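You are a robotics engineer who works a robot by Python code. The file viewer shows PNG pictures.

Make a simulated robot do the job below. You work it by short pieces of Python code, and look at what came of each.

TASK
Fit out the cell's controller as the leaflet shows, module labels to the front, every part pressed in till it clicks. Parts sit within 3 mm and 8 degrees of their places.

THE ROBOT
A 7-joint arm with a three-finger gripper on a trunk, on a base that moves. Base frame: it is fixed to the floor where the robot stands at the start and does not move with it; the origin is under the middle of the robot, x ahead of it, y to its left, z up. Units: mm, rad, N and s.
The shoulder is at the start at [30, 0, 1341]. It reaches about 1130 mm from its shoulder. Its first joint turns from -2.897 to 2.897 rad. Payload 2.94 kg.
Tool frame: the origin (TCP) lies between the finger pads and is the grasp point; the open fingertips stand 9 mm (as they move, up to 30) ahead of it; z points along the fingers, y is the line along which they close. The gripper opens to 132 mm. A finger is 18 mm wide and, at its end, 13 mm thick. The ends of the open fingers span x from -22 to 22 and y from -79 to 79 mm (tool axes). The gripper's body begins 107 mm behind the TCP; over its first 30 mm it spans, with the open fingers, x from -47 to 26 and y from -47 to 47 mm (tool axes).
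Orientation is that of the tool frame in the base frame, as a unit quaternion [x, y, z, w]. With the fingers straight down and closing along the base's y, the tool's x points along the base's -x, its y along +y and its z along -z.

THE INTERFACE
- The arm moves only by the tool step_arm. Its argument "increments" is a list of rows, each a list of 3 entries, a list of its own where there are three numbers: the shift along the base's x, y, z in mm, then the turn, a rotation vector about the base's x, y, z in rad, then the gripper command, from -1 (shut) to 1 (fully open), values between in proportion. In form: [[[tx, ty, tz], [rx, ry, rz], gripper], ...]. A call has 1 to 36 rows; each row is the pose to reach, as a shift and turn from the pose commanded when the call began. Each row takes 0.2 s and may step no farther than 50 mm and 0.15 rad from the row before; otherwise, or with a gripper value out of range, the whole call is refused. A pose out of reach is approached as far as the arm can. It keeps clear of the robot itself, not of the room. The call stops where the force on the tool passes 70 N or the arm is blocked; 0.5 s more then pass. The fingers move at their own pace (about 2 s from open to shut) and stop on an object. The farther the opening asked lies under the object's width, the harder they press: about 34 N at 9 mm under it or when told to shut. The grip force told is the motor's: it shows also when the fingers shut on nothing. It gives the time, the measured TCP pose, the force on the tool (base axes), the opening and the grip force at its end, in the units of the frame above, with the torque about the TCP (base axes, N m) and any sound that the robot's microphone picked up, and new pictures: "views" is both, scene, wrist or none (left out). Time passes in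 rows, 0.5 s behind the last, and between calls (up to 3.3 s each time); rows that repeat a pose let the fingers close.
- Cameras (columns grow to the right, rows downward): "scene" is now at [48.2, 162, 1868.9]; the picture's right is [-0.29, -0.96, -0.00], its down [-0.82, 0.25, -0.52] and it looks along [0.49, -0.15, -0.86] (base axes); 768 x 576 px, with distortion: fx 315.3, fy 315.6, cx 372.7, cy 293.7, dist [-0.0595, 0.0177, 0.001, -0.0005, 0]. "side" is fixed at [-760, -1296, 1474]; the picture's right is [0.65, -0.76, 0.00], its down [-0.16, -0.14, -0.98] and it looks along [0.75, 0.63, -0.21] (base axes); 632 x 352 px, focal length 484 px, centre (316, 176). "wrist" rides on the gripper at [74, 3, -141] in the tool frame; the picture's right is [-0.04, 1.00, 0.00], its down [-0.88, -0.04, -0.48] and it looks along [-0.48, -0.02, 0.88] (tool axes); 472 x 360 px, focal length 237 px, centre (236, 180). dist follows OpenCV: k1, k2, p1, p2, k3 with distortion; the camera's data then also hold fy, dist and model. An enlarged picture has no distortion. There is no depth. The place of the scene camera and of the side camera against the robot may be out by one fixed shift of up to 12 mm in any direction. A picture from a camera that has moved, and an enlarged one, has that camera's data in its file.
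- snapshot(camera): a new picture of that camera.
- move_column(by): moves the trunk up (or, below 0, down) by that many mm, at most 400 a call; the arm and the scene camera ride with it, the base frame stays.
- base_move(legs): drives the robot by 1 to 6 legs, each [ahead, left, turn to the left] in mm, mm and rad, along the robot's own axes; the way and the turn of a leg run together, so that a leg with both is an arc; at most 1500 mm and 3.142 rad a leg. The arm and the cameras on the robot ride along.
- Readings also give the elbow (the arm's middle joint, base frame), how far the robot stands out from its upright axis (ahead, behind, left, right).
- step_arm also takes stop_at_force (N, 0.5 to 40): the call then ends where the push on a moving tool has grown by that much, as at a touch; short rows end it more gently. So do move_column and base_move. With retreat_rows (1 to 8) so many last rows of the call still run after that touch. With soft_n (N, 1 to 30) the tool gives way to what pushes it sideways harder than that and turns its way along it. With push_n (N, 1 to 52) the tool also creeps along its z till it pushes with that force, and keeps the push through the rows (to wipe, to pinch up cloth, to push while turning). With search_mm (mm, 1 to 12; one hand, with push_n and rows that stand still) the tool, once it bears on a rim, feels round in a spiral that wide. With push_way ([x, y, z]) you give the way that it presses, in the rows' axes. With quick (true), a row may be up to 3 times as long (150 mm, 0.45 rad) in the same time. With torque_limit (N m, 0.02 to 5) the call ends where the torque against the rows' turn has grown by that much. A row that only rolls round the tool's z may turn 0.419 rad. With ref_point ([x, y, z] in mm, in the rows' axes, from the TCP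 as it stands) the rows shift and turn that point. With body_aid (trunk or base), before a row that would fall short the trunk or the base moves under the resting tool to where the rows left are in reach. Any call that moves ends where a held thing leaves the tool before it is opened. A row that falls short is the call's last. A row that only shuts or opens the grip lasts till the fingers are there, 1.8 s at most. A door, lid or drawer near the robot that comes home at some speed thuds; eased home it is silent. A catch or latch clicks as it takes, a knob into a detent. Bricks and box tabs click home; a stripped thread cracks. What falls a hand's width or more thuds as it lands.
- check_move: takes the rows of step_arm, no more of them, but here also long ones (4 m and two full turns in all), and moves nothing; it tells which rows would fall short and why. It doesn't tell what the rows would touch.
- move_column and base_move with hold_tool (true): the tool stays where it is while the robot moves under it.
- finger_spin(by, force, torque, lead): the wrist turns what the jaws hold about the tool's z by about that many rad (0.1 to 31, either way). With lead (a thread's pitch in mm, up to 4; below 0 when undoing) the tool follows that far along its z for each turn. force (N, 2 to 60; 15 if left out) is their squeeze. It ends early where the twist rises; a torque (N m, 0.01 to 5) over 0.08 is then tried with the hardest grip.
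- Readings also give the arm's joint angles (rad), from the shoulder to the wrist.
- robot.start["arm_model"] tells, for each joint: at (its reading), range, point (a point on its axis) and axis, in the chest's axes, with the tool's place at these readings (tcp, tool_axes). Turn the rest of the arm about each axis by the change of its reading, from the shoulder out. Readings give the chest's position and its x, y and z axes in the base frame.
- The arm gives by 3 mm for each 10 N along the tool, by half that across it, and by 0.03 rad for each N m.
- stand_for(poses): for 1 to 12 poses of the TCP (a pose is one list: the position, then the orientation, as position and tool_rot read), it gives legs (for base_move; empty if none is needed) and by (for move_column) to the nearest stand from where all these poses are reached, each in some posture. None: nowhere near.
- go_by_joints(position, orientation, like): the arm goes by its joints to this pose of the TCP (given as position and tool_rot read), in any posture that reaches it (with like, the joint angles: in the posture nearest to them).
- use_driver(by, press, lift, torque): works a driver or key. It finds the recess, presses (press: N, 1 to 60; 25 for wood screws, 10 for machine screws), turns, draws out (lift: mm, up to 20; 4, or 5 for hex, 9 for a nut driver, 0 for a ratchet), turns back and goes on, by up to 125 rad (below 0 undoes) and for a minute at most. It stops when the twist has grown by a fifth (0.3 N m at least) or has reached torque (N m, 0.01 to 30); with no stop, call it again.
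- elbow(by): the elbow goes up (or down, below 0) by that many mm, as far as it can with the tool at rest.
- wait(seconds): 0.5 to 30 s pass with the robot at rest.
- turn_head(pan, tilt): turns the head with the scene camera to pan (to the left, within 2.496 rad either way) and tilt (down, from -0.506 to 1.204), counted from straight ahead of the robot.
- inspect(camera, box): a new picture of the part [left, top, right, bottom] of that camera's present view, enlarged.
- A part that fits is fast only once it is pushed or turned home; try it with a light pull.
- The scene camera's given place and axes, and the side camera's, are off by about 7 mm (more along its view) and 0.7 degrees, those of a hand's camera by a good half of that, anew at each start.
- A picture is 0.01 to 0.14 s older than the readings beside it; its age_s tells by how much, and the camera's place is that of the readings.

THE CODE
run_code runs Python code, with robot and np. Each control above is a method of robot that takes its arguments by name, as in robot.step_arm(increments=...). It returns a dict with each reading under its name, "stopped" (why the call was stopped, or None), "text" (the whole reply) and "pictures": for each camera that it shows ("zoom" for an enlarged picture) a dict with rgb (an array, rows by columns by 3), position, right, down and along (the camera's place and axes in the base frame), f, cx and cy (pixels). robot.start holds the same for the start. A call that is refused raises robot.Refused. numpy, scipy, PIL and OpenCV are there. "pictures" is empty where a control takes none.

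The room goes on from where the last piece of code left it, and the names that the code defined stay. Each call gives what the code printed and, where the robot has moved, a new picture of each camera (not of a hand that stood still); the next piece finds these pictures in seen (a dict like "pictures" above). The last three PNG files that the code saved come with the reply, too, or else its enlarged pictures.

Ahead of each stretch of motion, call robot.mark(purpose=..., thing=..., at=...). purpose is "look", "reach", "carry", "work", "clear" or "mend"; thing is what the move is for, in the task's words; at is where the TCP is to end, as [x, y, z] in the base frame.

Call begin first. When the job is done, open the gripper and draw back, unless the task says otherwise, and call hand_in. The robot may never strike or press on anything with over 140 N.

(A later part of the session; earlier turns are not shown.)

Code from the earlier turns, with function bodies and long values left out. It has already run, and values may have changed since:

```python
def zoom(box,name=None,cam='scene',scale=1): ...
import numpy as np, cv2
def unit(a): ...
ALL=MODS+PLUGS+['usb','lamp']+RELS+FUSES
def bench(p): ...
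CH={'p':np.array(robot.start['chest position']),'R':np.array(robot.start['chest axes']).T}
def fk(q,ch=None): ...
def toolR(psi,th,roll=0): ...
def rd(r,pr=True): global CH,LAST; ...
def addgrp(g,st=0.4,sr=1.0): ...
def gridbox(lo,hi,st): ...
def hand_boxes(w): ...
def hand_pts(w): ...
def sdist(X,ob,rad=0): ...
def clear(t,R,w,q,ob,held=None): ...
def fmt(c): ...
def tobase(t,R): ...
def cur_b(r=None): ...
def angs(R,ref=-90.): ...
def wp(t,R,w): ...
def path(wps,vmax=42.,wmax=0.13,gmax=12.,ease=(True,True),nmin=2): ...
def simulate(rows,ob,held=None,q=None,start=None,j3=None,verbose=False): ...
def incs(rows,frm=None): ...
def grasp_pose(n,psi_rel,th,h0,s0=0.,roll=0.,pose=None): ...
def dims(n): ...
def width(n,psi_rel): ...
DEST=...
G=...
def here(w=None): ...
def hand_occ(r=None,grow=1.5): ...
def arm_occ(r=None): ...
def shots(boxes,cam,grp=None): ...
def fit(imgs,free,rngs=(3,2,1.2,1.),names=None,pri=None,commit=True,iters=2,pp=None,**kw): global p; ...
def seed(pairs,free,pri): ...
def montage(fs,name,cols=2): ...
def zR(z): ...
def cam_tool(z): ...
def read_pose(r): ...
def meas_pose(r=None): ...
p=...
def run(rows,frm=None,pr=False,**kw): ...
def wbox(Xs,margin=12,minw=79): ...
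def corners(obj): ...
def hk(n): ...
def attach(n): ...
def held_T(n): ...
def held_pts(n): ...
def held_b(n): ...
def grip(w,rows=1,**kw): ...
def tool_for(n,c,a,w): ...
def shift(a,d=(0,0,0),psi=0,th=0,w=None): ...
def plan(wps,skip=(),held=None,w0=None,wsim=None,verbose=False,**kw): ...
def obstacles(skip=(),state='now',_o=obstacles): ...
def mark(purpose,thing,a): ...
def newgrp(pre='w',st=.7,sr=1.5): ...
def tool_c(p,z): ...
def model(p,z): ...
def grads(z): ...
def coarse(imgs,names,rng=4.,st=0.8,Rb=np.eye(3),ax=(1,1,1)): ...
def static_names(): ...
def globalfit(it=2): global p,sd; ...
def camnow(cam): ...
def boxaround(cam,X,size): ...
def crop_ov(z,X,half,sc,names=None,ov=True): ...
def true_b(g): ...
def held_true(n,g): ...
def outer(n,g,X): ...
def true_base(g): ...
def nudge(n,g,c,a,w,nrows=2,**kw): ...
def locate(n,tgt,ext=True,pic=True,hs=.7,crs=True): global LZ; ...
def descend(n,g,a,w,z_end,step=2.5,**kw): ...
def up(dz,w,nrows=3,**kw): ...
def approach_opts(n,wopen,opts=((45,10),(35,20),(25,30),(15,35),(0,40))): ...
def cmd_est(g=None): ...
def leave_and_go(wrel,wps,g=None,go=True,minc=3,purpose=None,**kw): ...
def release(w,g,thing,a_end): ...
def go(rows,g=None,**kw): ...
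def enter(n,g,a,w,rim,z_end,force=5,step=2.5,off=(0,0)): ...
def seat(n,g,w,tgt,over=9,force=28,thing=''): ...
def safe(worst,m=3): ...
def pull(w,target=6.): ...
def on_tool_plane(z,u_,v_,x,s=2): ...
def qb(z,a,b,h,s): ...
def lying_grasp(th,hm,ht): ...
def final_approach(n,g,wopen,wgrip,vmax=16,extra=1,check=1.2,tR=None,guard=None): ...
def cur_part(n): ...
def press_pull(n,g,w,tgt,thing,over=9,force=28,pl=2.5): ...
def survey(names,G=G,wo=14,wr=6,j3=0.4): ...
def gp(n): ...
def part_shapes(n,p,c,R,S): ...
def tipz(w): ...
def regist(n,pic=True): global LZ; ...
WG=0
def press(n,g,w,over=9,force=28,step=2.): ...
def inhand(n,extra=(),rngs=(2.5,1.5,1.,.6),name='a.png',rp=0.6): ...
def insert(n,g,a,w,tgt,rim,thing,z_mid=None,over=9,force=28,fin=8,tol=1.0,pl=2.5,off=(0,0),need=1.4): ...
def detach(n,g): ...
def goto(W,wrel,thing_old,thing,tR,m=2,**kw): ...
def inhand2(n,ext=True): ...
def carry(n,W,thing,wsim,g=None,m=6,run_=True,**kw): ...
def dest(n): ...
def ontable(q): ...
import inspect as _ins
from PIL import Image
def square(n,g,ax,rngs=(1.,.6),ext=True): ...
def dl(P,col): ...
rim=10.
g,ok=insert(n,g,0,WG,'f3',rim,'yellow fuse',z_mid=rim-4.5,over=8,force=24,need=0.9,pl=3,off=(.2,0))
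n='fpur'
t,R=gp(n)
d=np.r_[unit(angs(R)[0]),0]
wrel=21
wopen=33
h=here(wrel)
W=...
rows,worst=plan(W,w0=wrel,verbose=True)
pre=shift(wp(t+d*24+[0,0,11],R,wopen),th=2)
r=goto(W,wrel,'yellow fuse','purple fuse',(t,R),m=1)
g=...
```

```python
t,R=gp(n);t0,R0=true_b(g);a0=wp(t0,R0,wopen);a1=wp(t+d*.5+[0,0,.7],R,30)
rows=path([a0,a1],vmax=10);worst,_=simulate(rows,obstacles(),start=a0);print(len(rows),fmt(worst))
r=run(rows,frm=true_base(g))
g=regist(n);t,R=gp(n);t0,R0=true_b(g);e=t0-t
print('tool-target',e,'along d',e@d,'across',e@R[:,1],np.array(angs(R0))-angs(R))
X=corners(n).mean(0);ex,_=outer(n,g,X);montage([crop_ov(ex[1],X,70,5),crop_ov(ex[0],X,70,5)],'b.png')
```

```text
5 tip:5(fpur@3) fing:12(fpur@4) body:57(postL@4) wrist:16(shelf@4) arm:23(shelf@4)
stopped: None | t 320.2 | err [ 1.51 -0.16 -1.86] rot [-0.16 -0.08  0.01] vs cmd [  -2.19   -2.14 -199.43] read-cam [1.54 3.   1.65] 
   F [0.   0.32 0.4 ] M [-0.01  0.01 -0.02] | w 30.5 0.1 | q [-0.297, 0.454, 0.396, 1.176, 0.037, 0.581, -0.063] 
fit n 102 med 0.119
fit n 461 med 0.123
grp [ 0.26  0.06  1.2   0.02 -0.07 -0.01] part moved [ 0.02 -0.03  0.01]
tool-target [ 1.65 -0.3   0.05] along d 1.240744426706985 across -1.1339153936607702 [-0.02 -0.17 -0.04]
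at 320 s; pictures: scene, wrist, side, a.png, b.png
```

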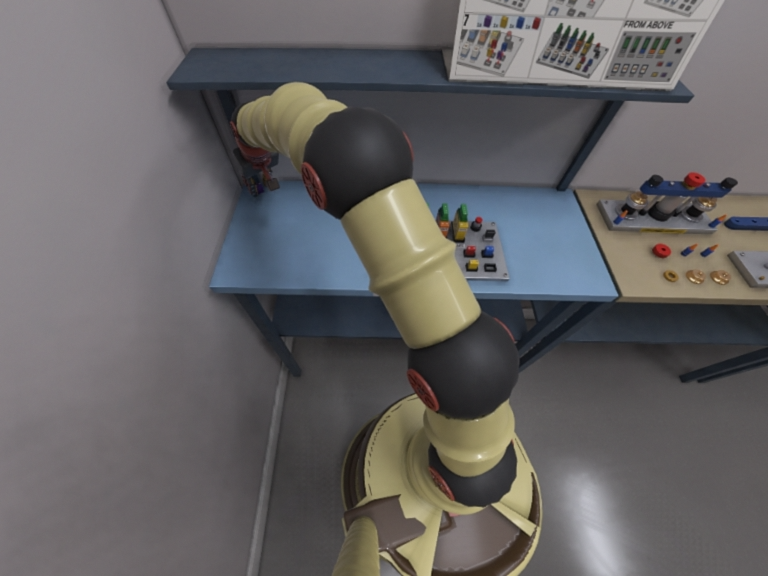

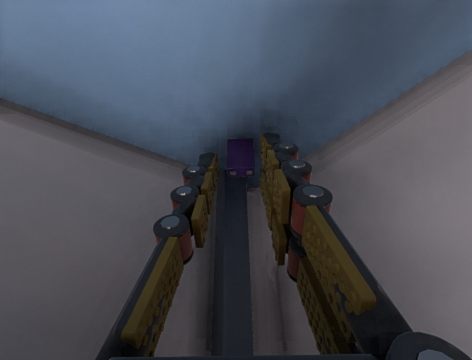

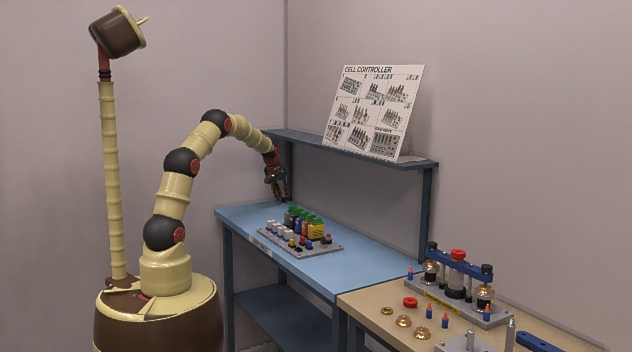

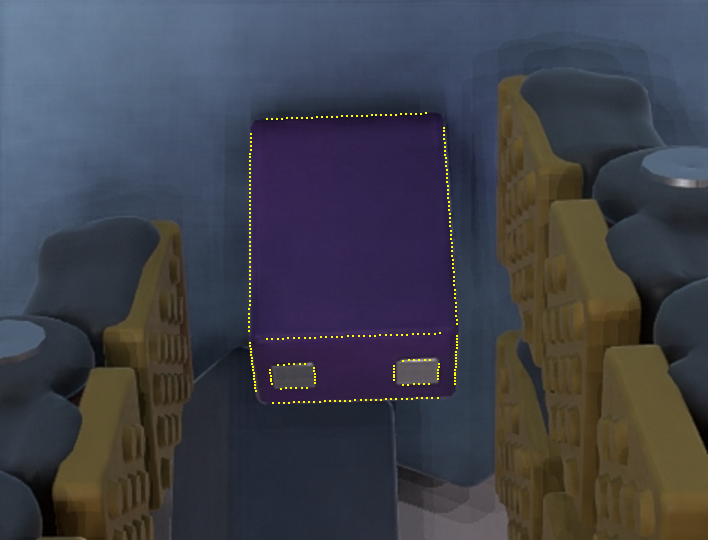

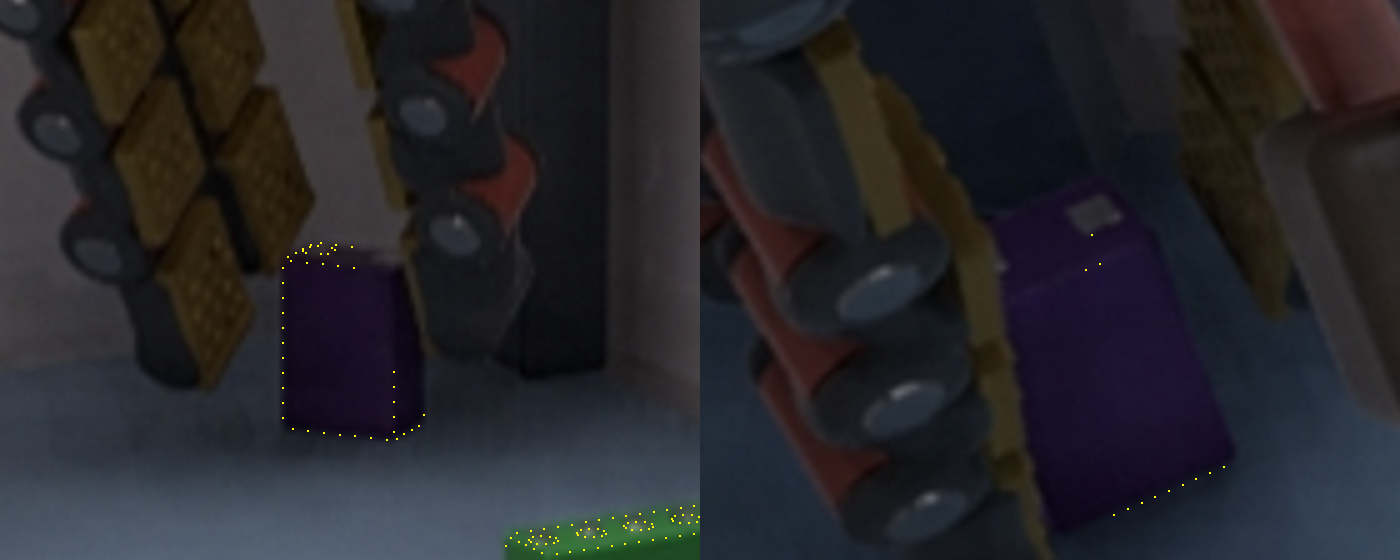

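```python
t0,R0=true_b(g);a1=wp(t,R,30);a0=wp(t0,R0,30)
rows=np.array([np.r_[(a0+(a1-a0)*.7)[:6],26],np.r_[a1[:6],22],np.r_[a1[:6],WG],np.r_[a1[:6],WG]])
r=run(rows,frm=true_base(g))
attach(n);dd=coarse(shots([wbox(corners(n))],'wrist'),[n],rng=3.2);Rt=meas_pose()[1]
for k,x in zip(hk(n),Rt.T@dd): p[k]+=x
inhand(n,rngs=(1.5,1.,.6))
g=inhand2(n);print(held_true(n,g), angs(true_b(g)[1]), true_b(g)[0]-t,(true_b(g)[0]-t)@d)
X=corners(n).mean(0);ex,_=outer(n,g,X);crop_ov(ex[1],X,70,5).save('b.png')
a=tool_for(n,dest(n),0,20);print(a,clear(a[:3],toolR(*a[3:6]),20,np.array([.76,-.37,.4,2.29,.6,.4,-.94]),obstacles())['tip'])
```

```text
stopped: None | t 321.7 | err [1.44 0.23 0.01] rot [ 0.16 -0.19 -0.05] vs cmd [  -0.9    -1.67 -198.22] read-cam [-0.25  2.06  0.49] 
   F [-0.41 -0.03 -0.6 ] M [-0.01 -0.    0.02] | w 19.9 34.1 | q [-0.3, 0.456, 0.394, 1.175, 0.023, 0.578, -0.051] {'mean force': [0.23, 0.43, 0.21]}
fit n 65 med 0.064
in hand [11.45  0.04 45.9  -0.03  0.08  0.02] change [ 0.11  0.06 -0.37 -0.03  0.08  0.02] sd [0.49 0.19 1.08 0.52 0.56 0.5 ] 
   bench (array([-491.99,  199.34,   -0.54]), np.float64(37.376935951413806), array([-0.02,  0.08]))
fit n 0 med nan
fit n 239 med 0.087
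grp [-0.09 -0.06  0.35 -0.04 -0.05 -0.01] in hand [11.59  0.05 45.61] was [11.45  0.04 45.9 ] moved on bench [ 1.89 -0.04  0.09]
(array([-491.75,  199.06,   -0.  ]), np.float64(37.465887452930325), array([-0.,  0.])) (np.float64(-52.526624953465785), np.float64(30.514354800018836), np.float64(0.2861690122926132)) [1.53 0.17 0.36] 0.8007259932874876
[120.12 -77.91  57.18 -89.99  30.51   0.29  20.  ] (np.float64(2.0843663645724373), 'f4')
at 322 s; pictures: scene, wrist, side, a.png, b.png
```

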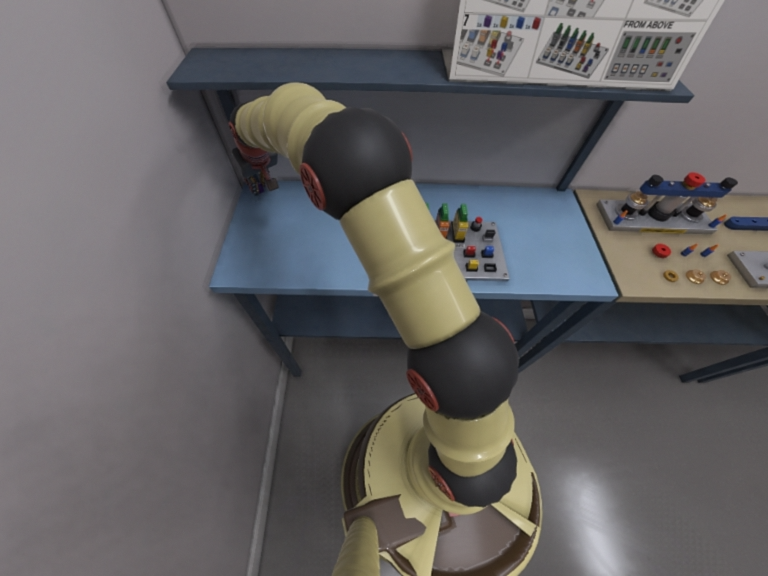

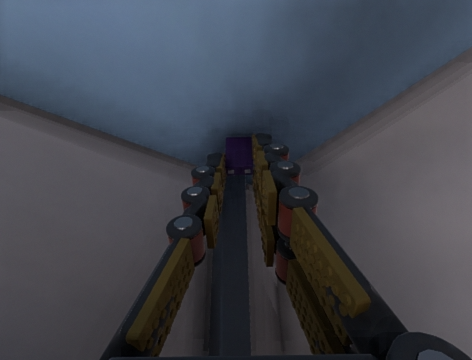

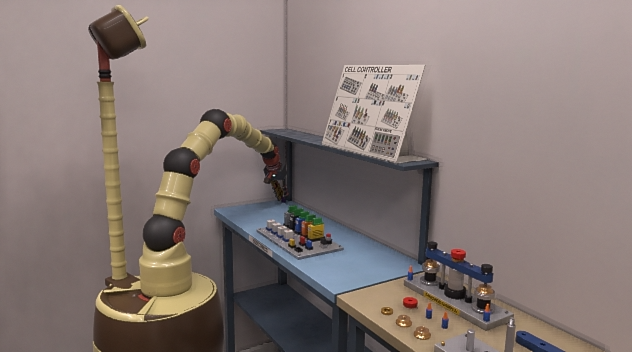

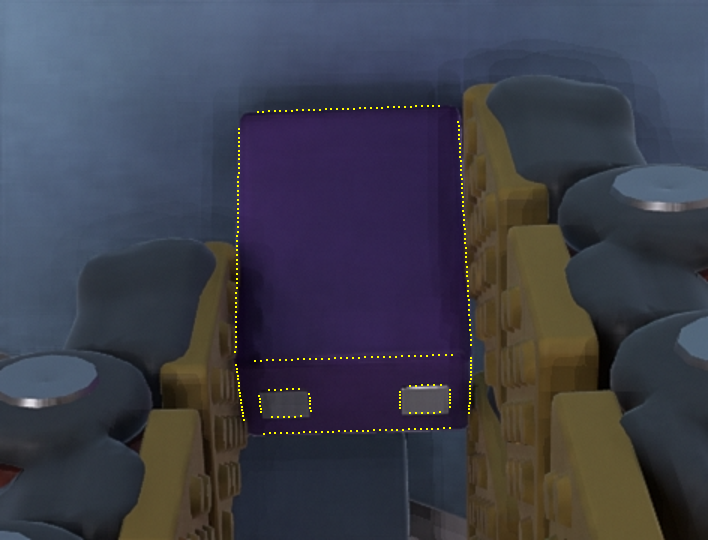

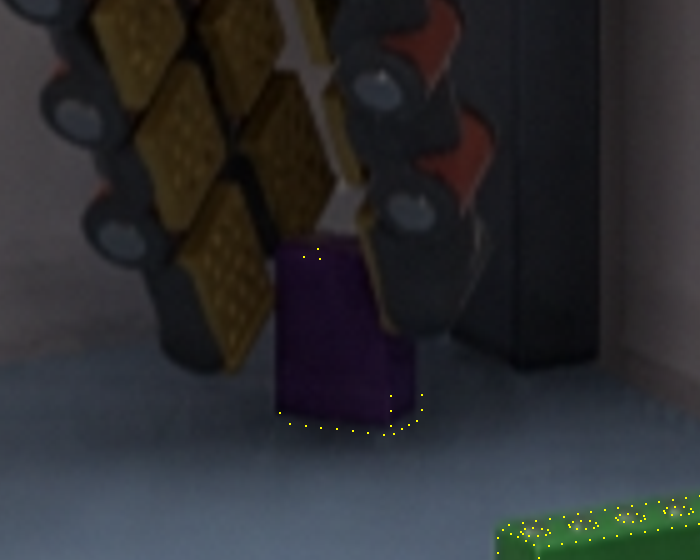

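```python
c0,a0,_=held_true(n,g);D=dest(n);rim=10.
hh=here(WG);aD=tool_for(n,D+[0,0,rim+5.5],0,WG);print(hh,aD)
W=[shift(hh,[13,-17,13],th=1.5),np.array([-410,110,80,-53,31,0,WG]),np.array([-270,0,102,-57,26,0,WG]),np.array([-110,-72,113,-66,24,0,WG]),np.array([50,-88,111,-82,27,0,WG]),shift(aD,[-8,-2,27],psi=1,th=-.5),shift(aD,[0,0,11]),aD]
rows,worst=plan(W,held=held_pts(n),w0=WG,wsim=20,verbose=True,vmax=40)
print(robot.check_move(increments=incs(rows,cmd_est(g)))['text'])
```

```text
[-483.97  188.56   44.82  -52.53   30.51    0.28    0.  ] [120.12 -77.91  72.68 -89.99  30.51   0.29   0.  ]
0 [-479.62  182.58   49.95  -52.53   31.22    0.28   20.  ] [-0.29  0.43  0.41  1.2   0.04  0.56 -0.07] tip:12(table) fing:31(table) wrist:18(shelf) arm:28(shelf) held:5(table)
1 [-465.78  165.53   60.86  -52.53   32.      0.28   20.  ] [-0.29  0.35  0.43  1.28  0.05  0.52 -0.08] tip:23(table) fing:41(table) wrist:25(shelf) arm:42(shelf) held:16(table)
2 [-440.98  139.29   71.42  -52.68   31.66    0.13   20.  ] [-0.28  0.25  0.45  1.37  0.06  0.51 -0.09] tip:34(table) fing:52(table) wrist:41(shelf) held:26(table)
3 [-413.25  112.95   79.22  -52.96   31.07    0.     20.  ] [-0.27  0.16  0.48  1.46  0.07  0.5  -0.12] tip:42(table) fing:60(table) held:34(table)
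4 [-384.6    87.2    85.54  -53.4    30.25    0.     20.  ] [-0.25  0.07  0.49  1.55  0.08  0.5  -0.13] tip:48(table) held:40(table)
5 [-355.37   61.89   90.92  -54.11   29.07    0.     20.  ] [-0.23 -0.01  0.5   1.63  0.08  0.51 -0.14] tip:53(table) held:45(table)
6 [-325.19   37.56   95.53  -55.04   27.77    0.     20.  ] [-0.21 -0.09  0.51  1.71  0.08  0.53 -0.14] tip:58(table) held:49(table)
7 [-293.68   14.86   99.49  -56.13   26.61    0.     20.  ] [-0.18 -0.16  0.51  1.78  0.09  0.55 -0.15] held:53(table)
8 [-260.58   -5.52  102.94  -57.36   25.82    0.     20.  ] [-0.14 -0.24  0.51  1.85  0.1   0.56 -0.18] held:56(table)
9 [-226.9   -24.99  106.26  -58.86   25.2     0.     20.  ] [-0.1  -0.31  0.51  1.92  0.11  0.58 -0.2 ] held:59(table)
10 [-192.54  -43.25  109.31  -60.69   24.65    0.     20.  ] [-0.04 -0.38  0.51  1.98  0.12  0.6  -0.24] tip:46(r1) fing:55(r1) held:48(r1)
11 [-156.88  -58.92  111.7   -62.83   24.23    0.     20.  ] [ 0.03 -0.44  0.5   2.04  0.14  0.62 -0.28] tip:32(r1) fing:52(r1) held:20(r1)
12 [-119.55  -70.17  112.94  -65.33   24.01    0.     20.  ] [ 0.12 -0.49  0.5   2.08  0.16  0.64 -0.34] tip:34(r2) fing:53(r2) held:18(r1)
13 [-81.05 -76.6  112.94 -68.33  24.14   0.    20.  ] [ 0.22 -0.52  0.5   2.11  0.2   0.66 -0.41] tip:35(r2) fing:55(r3) held:18(r2)
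14 [-42.37 -81.85 112.66 -72.04  24.7    0.    20.  ] [ 0.33 -0.55  0.5   2.14  0.23  0.66 -0.47] tip:36(r3) fing:57(r4) held:19(r3)
15 [ -3.53 -85.75 112.15 -76.16  25.54   0.    20.  ] [ 0.44 -0.58  0.51  2.15  0.27  0.65 -0.54] tip:37(r4) fing:58(r4) held:20(r4)
16 [ 35.45 -87.82 111.37 -80.43  26.58   0.    20.  ] [ 0.55 -0.58  0.52  2.16  0.31  0.64 -0.61] tip:40(r4) held:23(r4)
17 [ 74.33 -86.26 109.22 -84.66  27.97   0.08  20.  ] [ 0.66 -0.58  0.53  2.15  0.36  0.62 -0.68] tip:38(fyel) held:23(fyel)
18 [110.   -80.34 100.82 -88.74  29.89   0.28  20.  ] [ 0.75 -0.56  0.57  2.14  0.42  0.56 -0.76] tip:27(fyel) fing:49(fyel) held:21(fyel)
19 [120.12 -77.91  80.86 -89.99  30.51   0.29  20.  ] [ 0.77 -0.55  0.61  2.14  0.48  0.51 -0.82] tip:15(fyel) fing:31(fyel) held:14(f4)
20 [120.12 -77.91  72.68 -89.99  30.51   0.29  20.  ] [ 0.77 -0.55  0.63  2.14  0.49  0.49 -0.84] tip:12(fyel) fing:24(fyel) held:6(f4)
21 rows tip:10(table@0) fing:24(fyel@20) wrist:17(shelf@0) arm:26(shelf@0) held:2(table@0) | q end [ 0.77 -0.55  0.63  2.14  0.49  0.49 -0.84] max dq 0.11 minJ6 0.49
every row is in reach
at 322 s; pictures: scene, wrist, side
```

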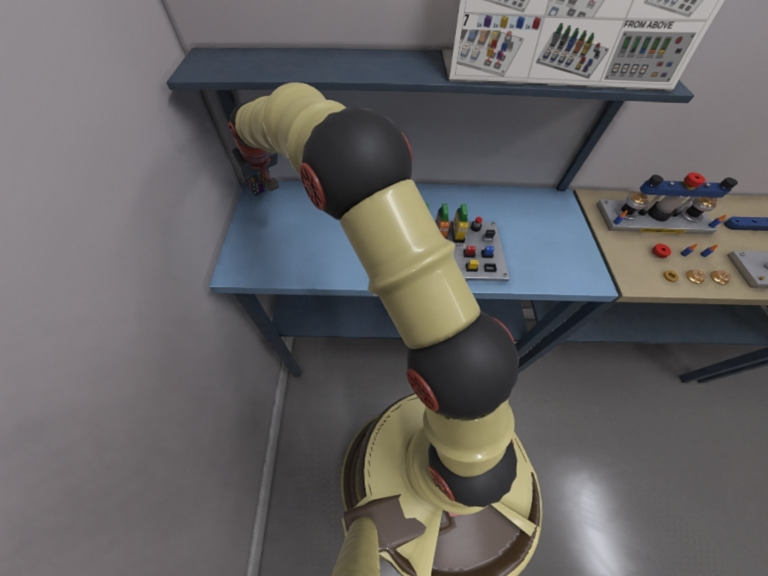

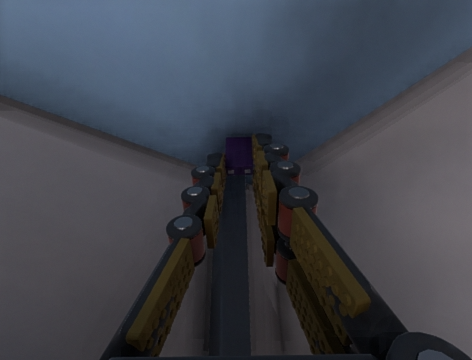

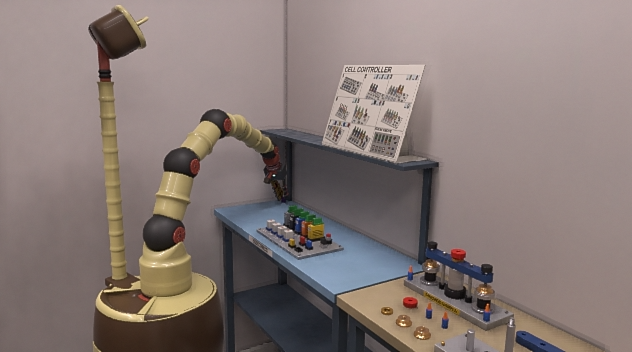

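```python
def ray(pc,x,y):
    v=np.array(pc['along'])+np.array(pc['right'])*(x-pc['cx'])/pc['f']+np.array(pc['down'])*(y-pc['cy'])/pc['f'];return np.array(pc['position']),v/np.linalg.norm(v)
def tri(r1,r2):
    A=np.c_[r1[1],-r2[1]];s=np.linalg.lstsq(A,r2[0]-r1[0],rcond=None)[0];return r1[0]+r1[1]*s[0],r2[0]+r2[1]*s[1]
print(tri(ray(seen['side'],118,277),ray(seen['scene'],368,528)))
o_,v_=ray(seen['side'],104,82);print([np.round(o_+v_*s) for s in(1400,1500,1600,1700)])
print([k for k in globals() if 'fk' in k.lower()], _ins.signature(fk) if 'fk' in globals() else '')
print({k:LAST[k] for k in LAST if 'elbow' in k or 'chest' in k})
out=fk(np.array(LAST['joint angles']),CH);print(len(out),[np.shape(x) for x in out])
```

```text
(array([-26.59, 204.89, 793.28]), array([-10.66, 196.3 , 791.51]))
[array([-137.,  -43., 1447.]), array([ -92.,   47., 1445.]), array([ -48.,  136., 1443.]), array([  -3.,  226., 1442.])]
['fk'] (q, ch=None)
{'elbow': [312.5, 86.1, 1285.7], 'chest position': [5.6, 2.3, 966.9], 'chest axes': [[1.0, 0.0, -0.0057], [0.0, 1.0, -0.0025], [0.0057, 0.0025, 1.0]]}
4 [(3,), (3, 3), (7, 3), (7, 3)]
at 322 s; pictures: none, as the robot has not moved
```

```python
_,qs=simulate(np.array([np.r_[x[:6],20] for x in rows]),obstacles(),start=here(20))
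def mastd(q):
    P=fk(np.array(q),CH)[2];pts=np.vstack([np.linspace(P[i],P[i+1],8) for i in range(6)])
    m=np.c_[np.full(30,-15.),np.full(30,200.),np.linspace(790,1500,30)]
    D_=np.linalg.norm(pts[:,None]-m[None],axis=2);i=np.unravel_index(D_.argmin(),D_.shape)[0];return D_.min().round(),pts[i].round()
for q_ in qs[8:]: print(q_,mastd(q_))
print('r4 put',mastd([0.363,-0.522,0.518,2.232,0.087,0.351,-0.122]),mastd([0.55,-0.54,0.5,2.21,0.32,0.45,-0.51]),mastd([0.66,-0.4,0.46,2.07,0.28,0.64,-0.59]))
print(fk(qs[-1],CH)[2].round())
```

```text
[-0.14 -0.24  0.51  1.85  0.1   0.56 -0.18] (np.float64(198.0), array([  25.,    6., 1273.]))
[-0.1  -0.31  0.51  1.92  0.11  0.58 -0.2 ] (np.float64(197.0), array([   3.,    4., 1271.]))
[-0.04 -0.38  0.51  1.98  0.12  0.6  -0.24] (np.float64(195.0), array([  -8.,    6., 1299.]))
[ 0.03 -0.44  0.5   2.04  0.14  0.62 -0.28] (np.float64(191.0), array([ -21.,    9., 1328.]))
[ 0.12 -0.49  0.5   2.08  0.16  0.64 -0.34] (np.float64(185.0), array([ -32.,   16., 1357.]))
[ 0.22 -0.52  0.5   2.11  0.2   0.66 -0.41] (np.float64(177.0), array([ -45.,   25., 1354.]))
[ 0.33 -0.55  0.5   2.14  0.23  0.66 -0.47] (np.float64(167.0), array([ -65.,   41., 1255.]))
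[ 0.44 -0.58  0.51  2.15  0.27  0.65 -0.54] (np.float64(154.0), array([ -76.,   58., 1156.]))
[ 0.55 -0.58  0.52  2.16  0.31  0.64 -0.61] (np.float64(140.0), array([ -71.,   72., 1154.]))
[ 0.66 -0.58  0.53  2.15  0.36  0.62 -0.68] (np.float64(127.0), array([ -63.,   82., 1155.]))
[ 0.75 -0.56  0.57  2.14  0.42  0.56 -0.76] (np.float64(118.0), array([ -54.,   88., 1157.]))
[ 0.77 -0.55  0.61  2.14  0.48  0.51 -0.82] (np.float64(117.0), array([ -50.,   89., 1158.]))
[ 0.77 -0.55  0.63  2.14  0.49  0.49 -0.84] (np.float64(117.0), array([ -50.,   88., 1158.]))
r4 put (np.float64(163.0), array([ -70.,   46., 1162.])) (np.float64(142.0), array([ -64.,   67., 1160.])) (np.float64(141.0), array([ -35.,   60., 1174.]))
[[  33.    5.  790.]
 [  33.    6.  968.]
 [ -50.   88. 1158.]
 [  -8.   49. 1378.]
 [  86.  -42. 1332.]
 [ 247. -199. 1164.]
 [ 281. -210. 1104.]]
at 322 s; pictures: none, as the robot has not moved
```

```python
r=carry(n,W,'purple fuse',20,g,vmax=40)
if not r['stopped']: g=locate(n,'f4',hs=.5);print(mastd(LAST['joint angles']))
```

```text
21 rows tip:10(table@0) fing:24(fyel@20) wrist:17(shelf@0) arm:26(shelf@0) held:2(table@0) | q end [ 0.77 -0.55  0.63  2.14  0.49  0.49 -0.84] max dq 0.11 minJ6 0.49
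mid tip:27(fyel@16) fing:49(fyel@16) wrist:41(shelf@0) held:17(r1@10)
stopped: None | t 326.3 | err [-0.62  1.4   2.64] rot [-0.   -0.   -0.06] vs cmd [  -1.43   -0.33 -195.22] read-cam [ 0.81 -1.08 -1.31] 
   F [-0.67 -0.53  0.5 ] M [-0.02  0.02 -0.01] | w 19.9 33.5 | q [0.745, -0.557, 0.616, 2.147, 0.461, 0.483, -0.789] 
fit n 1584 med 0.153
fit n 5943 med 0.188
grp [-1.25  0.28 -0.24  0.21  1.12 -0.34] slip [ 0.09 -0.03 -0.2  -0.01  0.09 -0.  ] 
  part-dest [-0.38 -0.2  17.86] yaw -0.06 tilt [0.   0.16]
(np.float64(124.0), array([ -57.,   84., 1157.]))
at 326 s; pictures: scene, wrist, side, a.png
```

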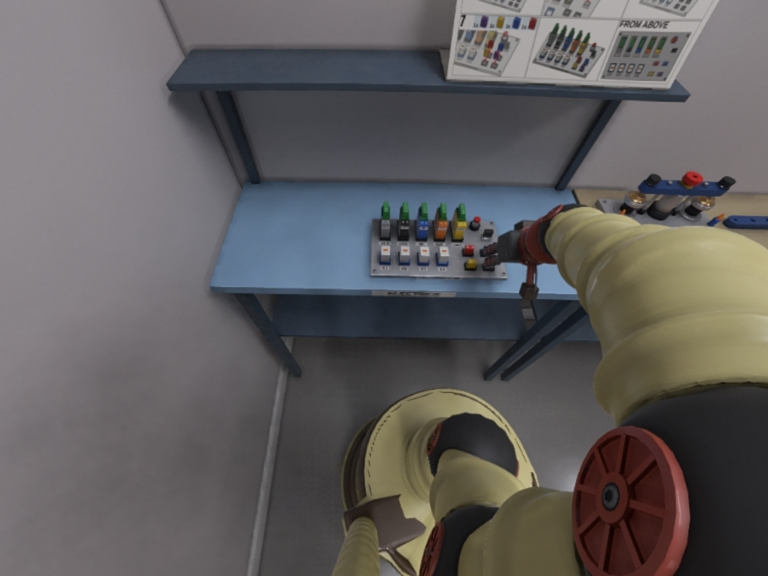

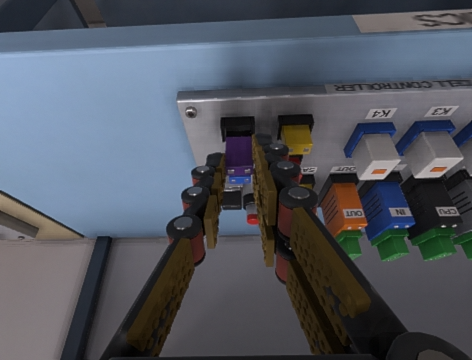

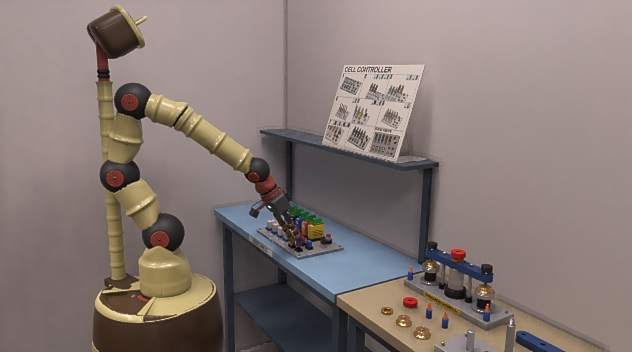

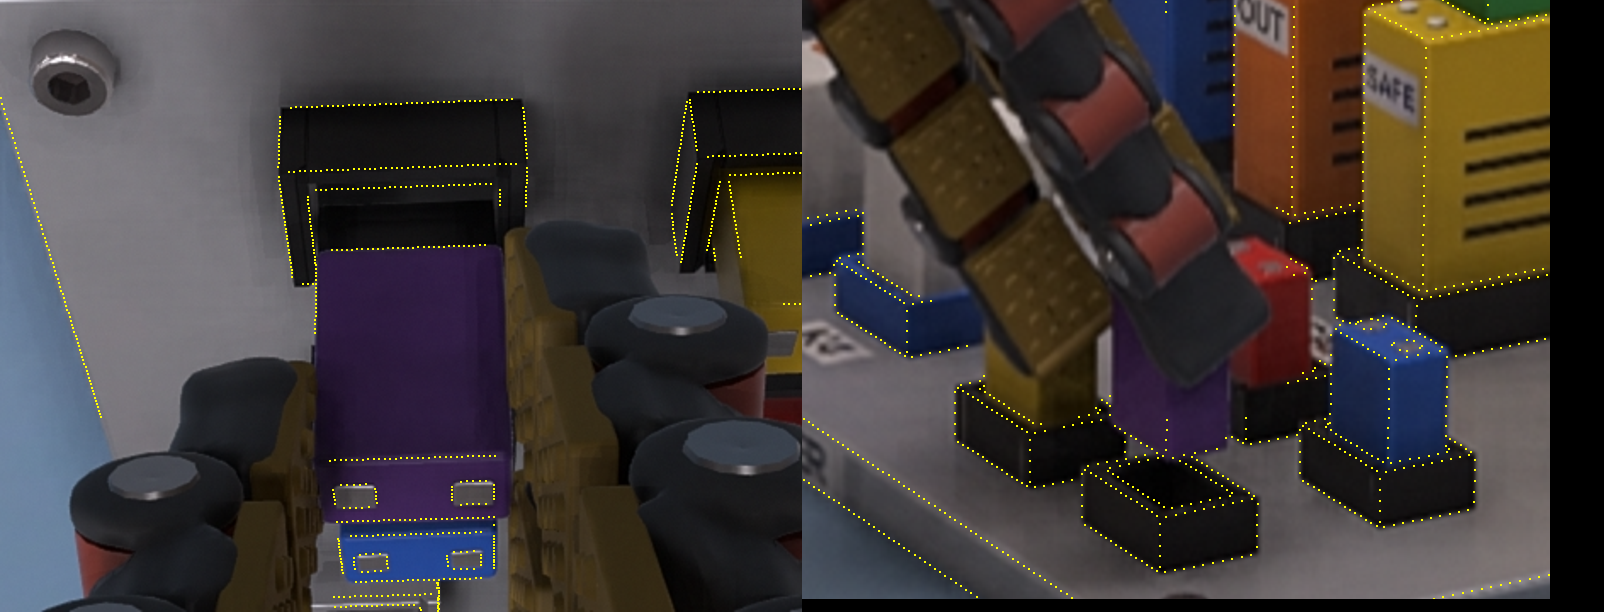

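```python
g,ok=insert(n,g,0,WG,'f4',rim,'purple fuse',z_mid=rim-4.5,over=8,force=25,need=0.9,pl=3,off=(.15,0));print(ok)
```

```text
stopped: None | t 327.6 | err [-0.43 -0.65 -0.11] rot [0.25 0.03 0.06] vs cmd [  -1.68   -2.35 -195.72] read-cam [ 0.31 -0.15  0.59] 
   F [-1.11 -1.73  4.9 ] M [-0.06  0.08  0.05] | w 19.9 33.7 | q [0.749, -0.559, 0.646, 2.149, 0.501, 0.456, -0.834] 
fit n 1136 med 0.162
fit n 4988 med 0.187
grp [ 0.39 -0.35  1.39 -1.17  0.45 -0.82] slip [-0.09 -0.14 -0.13  0.06 -0.08 -0.08] 
  part-dest [0.31 0.02 6.98] yaw 0.06 tilt [-0.13 -0.32]
press -12.9 [-0. -0.] None t 329.4 moved -7.8 F [-0.87 -3.13 14.9 ] M [ 0.09  0.01 -0.02] w 19.9 33.8 HEARD snap
fit n 819 med 0.136
fit n 4492 med 0.183
grp [-1.02 -0.4   0.54  0.91 -0.24  0.46] slip [-0.    0.06 -0.03  0.02 -0.09 -0.01] 
  part-dest [0.21 0.04 0.15] yaw -0.01 tilt [-0.2  -0.94]
up 11 None t 330.3 moved 0.4 F [ 0.89  1.45 -4.5 ] M [ 0.01 -0.05 -0.04] w 19.9 34.5 
fit n 835 med 0.14
fit n 4513 med 0.186
grp [-0.5  -1.    0.92 -0.49  0.28  0.68] slip [-0.01  0.01 -0.03  0.   -0.08 -0.  ] 
  part-dest [ 0.16 -0.03  0.31] yaw -0.03 tilt [-0.16 -0.28]
True
at 330 s; pictures: scene, wrist, side, a.png
```

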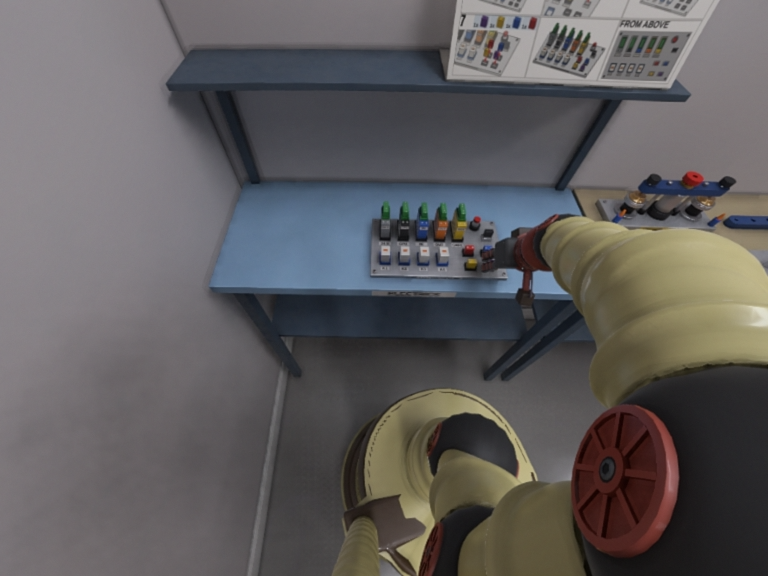

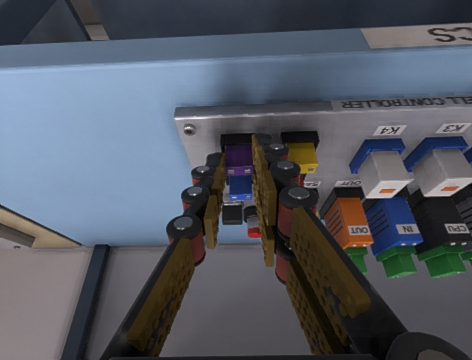

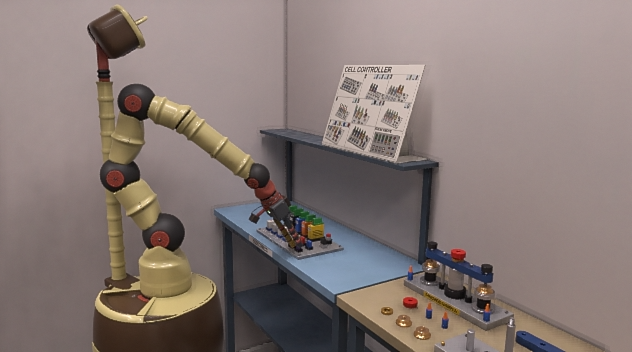

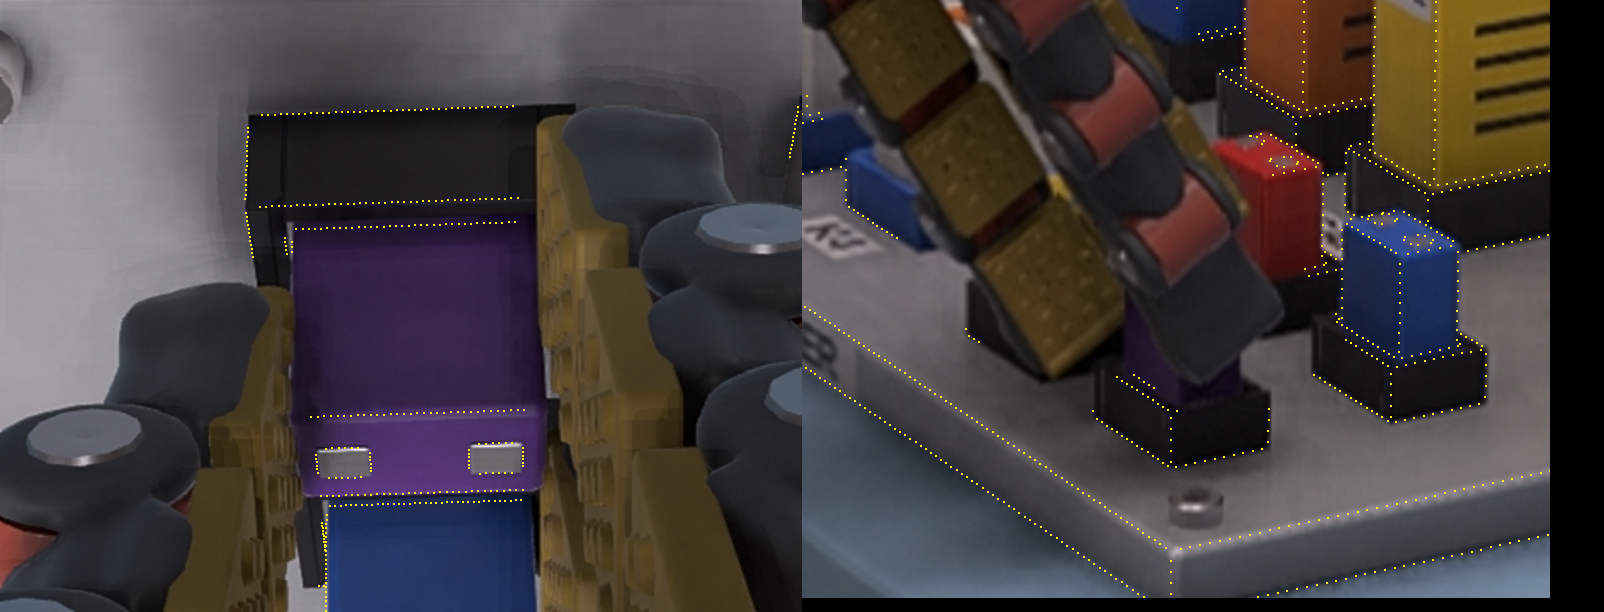

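```python
detach(n,g);wrel=28
h=here(wrel)
W=[shift(h,[0,-8,28],th=-1),np.array([130,-84,140,-90,20,0,55]),np.array([150,-78,200,-90,10,0,100])]
rows,worst=plan(W,w0=wrel,verbose=True,vmax=36)
_,qs=simulate(rows,obstacles(),start=h);print([mastd(q_)[0] for q_ in qs])
assert worst['tip'][0]>1 and min(mastd(q_)[0] for q_ in qs)>105
release(wrel,None,'purple fuse',W[-1])
rows=path([here(wrel)]+W,vmax=36)
r=go(rows)
```

```text
0 [119.06 -80.45  63.13 -90.11  30.56   0.3   28.  ] [ 0.75 -0.55  0.65  2.15  0.49  0.45 -0.82] tip:3(fpur) fing:16(fyel)
1 [119.06 -85.65  83.02 -90.11  29.71   0.3   28.  ] [ 0.75 -0.56  0.59  2.15  0.43  0.51 -0.76] tip:14(fpur) fing:36(fyel)
2 [122.34 -85.22 109.98 -90.06  26.04   0.17  36.23] [ 0.74 -0.51  0.52  2.1   0.31  0.64 -0.63] tip:39(fyel)
3 [126.8  -84.55 127.71 -90.01  22.35   0.04  47.25] [ 0.74 -0.47  0.48  2.05  0.23  0.74 -0.56] tip:56(fyel)
4 [131.38 -83.72 145.41 -90.    19.08   0.    58.27] [ 0.73 -0.43  0.44  2.    0.18  0.84 -0.51] 
5 [136.17 -82.48 161.97 -90.    16.29   0.    69.29] [ 0.73 -0.4   0.41  1.95  0.14  0.92 -0.48] 
6 [141.07 -80.98 176.67 -90.    13.84   0.    80.31] [ 0.73 -0.36  0.39  1.9   0.12  1.   -0.46] 
7 [145.84 -79.41 189.54 -90.    11.71   0.    90.85] [ 0.73 -0.33  0.37  1.85  0.09  1.07 -0.45] 
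8 [148.92 -78.37 197.35 -90.    10.43   0.    97.63] [ 0.73 -0.31  0.36  1.83  0.08  1.11 -0.44] 
9 [150. -78. 200. -90.  10.   0. 100.] [ 0.73 -0.31  0.35  1.82  0.08  1.12 -0.44] 
10 rows tip:3(fpur@0) fing:12(fyel@0) | q end [ 0.73 -0.31  0.35  1.82  0.08  1.12 -0.44] max dq 0.12 minJ6 0.45
[np.float64(124.0), np.float64(124.0), np.float64(128.0), np.float64(133.0), np.float64(137.0), np.float64(141.0), np.float64(145.0), np.float64(149.0), np.float64(151.0), np.float64(152.0)]
grip None 331.9 w 27.8 0.0 F [ 0.13 -0.06  0.5 ] M [-0.01 -0.01  0.02] 
stopped: None | t 334.8 | err [ 0.35 -1.01  2.39] rot [ 0.11  0.05 -0.12] vs cmd [  -1.36   -2.26 -209.97] read-cam [ 0.53 -0.31  0.02] 
   F [-0.6  -0.09 -0.8 ] M [-0.01 -0.03  0.06] | w 99.7 0.0 | q [0.726, -0.321, 0.351, 1.822, 0.079, 1.129, -0.438]
at 335 s; pictures: scene, wrist, side
```

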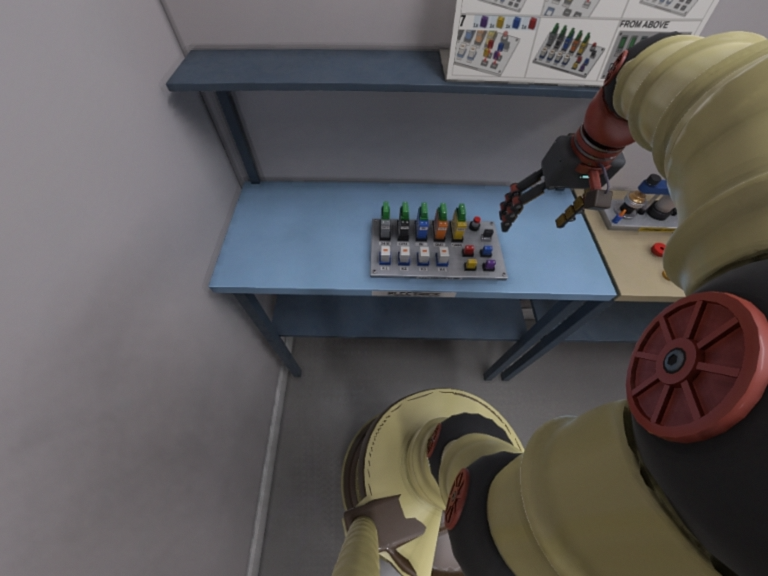

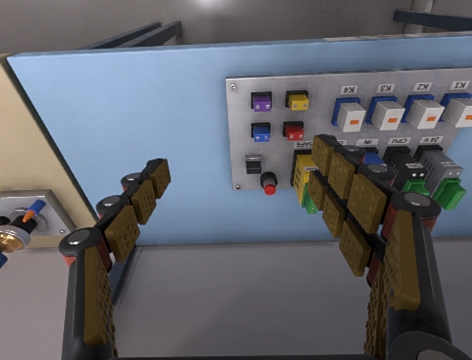

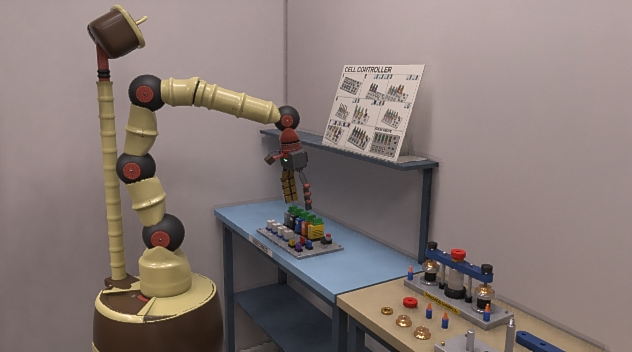

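```python
g,gks=newgrp();gs,ks=newgrp('s',.5,1.)
zw=shots([[220,60,351,160],[220,130,351,230],[325,60,456,160],[341,125,472,225]],'wrist',g)
zsn=shots([[362,195,490,291],[400,195,528,291]],'scene',gs)
zsd=shots([[250,200,355,259]],'side')
Z=zw+zsn+zsd
for z in Z: z['tg']=g
d_=coarse(zw,static_names(),rng=3.2)
for i in range(3): p[f'{g}_t{i}']-=d_[i]
pri={k:(0,2 if '_t' in k else 3) for k in gks}
fit(Z,gks+ks,rngs=(1.5,1.),names=static_names(),pri=pri)
kk=[m+'F_'+s for m in ALL for s in('uvz' if m=='lamp' else 'uvza')]
q,sd=fit(Z,gks+ks+kk,rngs=(1.5,1.,.7),names=static_names(),pri={**pri,**{k:(p[k],1.5) for k in kk}},commit=False)
for m in ALL:
    e=np.array([q[m+'F_'+s] for s in 'uvz'])-dest(m);print(f'{m:7s}',DEST[m],e.round(2),'yaw',round(q[m+'F_a'],1),'sd z',round(sd[m+'F_z'],2))
zA=zoom([362.,190.,515.,290.],cam='scene');zB=zoom([250.,200.,355.,259.],cam='side');zC=zoom([215.,55.,472.,230.],cam='wrist')
for z,nm,s in((zA,'a.png',2),(zB,'b.png',2),(zC,'c.png',2)):
    im=Image.fromarray(z['rgb'].astype('uint8'));im.resize((im.width*s,im.height*s),Image.LANCZOS).save(nm)
```

```text
fit n 15933 med 0.192
fit n 15594 med 0.145
grey    m1 [0.12 0.01 0.13] yaw -90.0 sd z 0.12
black   m2 [-0.27  0.26  0.61] yaw -90.0 sd z 0.12
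blue    m3 [ 0.03 -0.19  0.23] yaw -89.9 sd z 0.13
orange  m4 [-0.13 -0.19  0.15] yaw -90.0 sd z 0.13
yellow  m5 [-0.34 -0.21  0.03] yaw -90.3 sd z 0.1
g1      grey [-0.36 -0.3   0.28] yaw 90.0 sd z 0.12
g2      black [-0.04  0.35  0.43] yaw 90.5 sd z 0.14
g3      blue [ 0.16 -0.14  0.19] yaw 90.1 sd z 0.18
g4      orange [-0.03 -0.1  -0.03] yaw 90.3 sd z 0.13
g5      yellow [-0.25 -0.55  0.06] yaw -90.1 sd z 0.11
usb     us [-0.21  0.16  0.42] yaw -0.2 sd z 0.19
lamp    ls [ 0.22  0.01 -0.23] yaw 0.0 sd z 0.16
r1      k1 [ 0.09 -0.11  0.08] yaw -90.0 sd z 0.16
r2      k2 [0.02 0.06 0.18] yaw 89.8 sd z 0.11
r3      k3 [ 0.07 -0.05  0.14] yaw -90.3 sd z 0.11
r4      k4 [0.19 0.22 0.27] yaw -89.4 sd z 0.11
fred    f1 [-0.28 -0.12  0.06] yaw -0.1 sd z 0.15
fblue   f2 [-0.19  0.18  0.07] yaw 0.5 sd z 0.16
fyel    f3 [-0.05  0.14 -0.05] yaw -0.2 sd z 0.15
fpur    f4 [0.01 0.18 0.07] yaw 0.3 sd z 0.18
at 335 s; pictures: a.png, b.png, c.png
```

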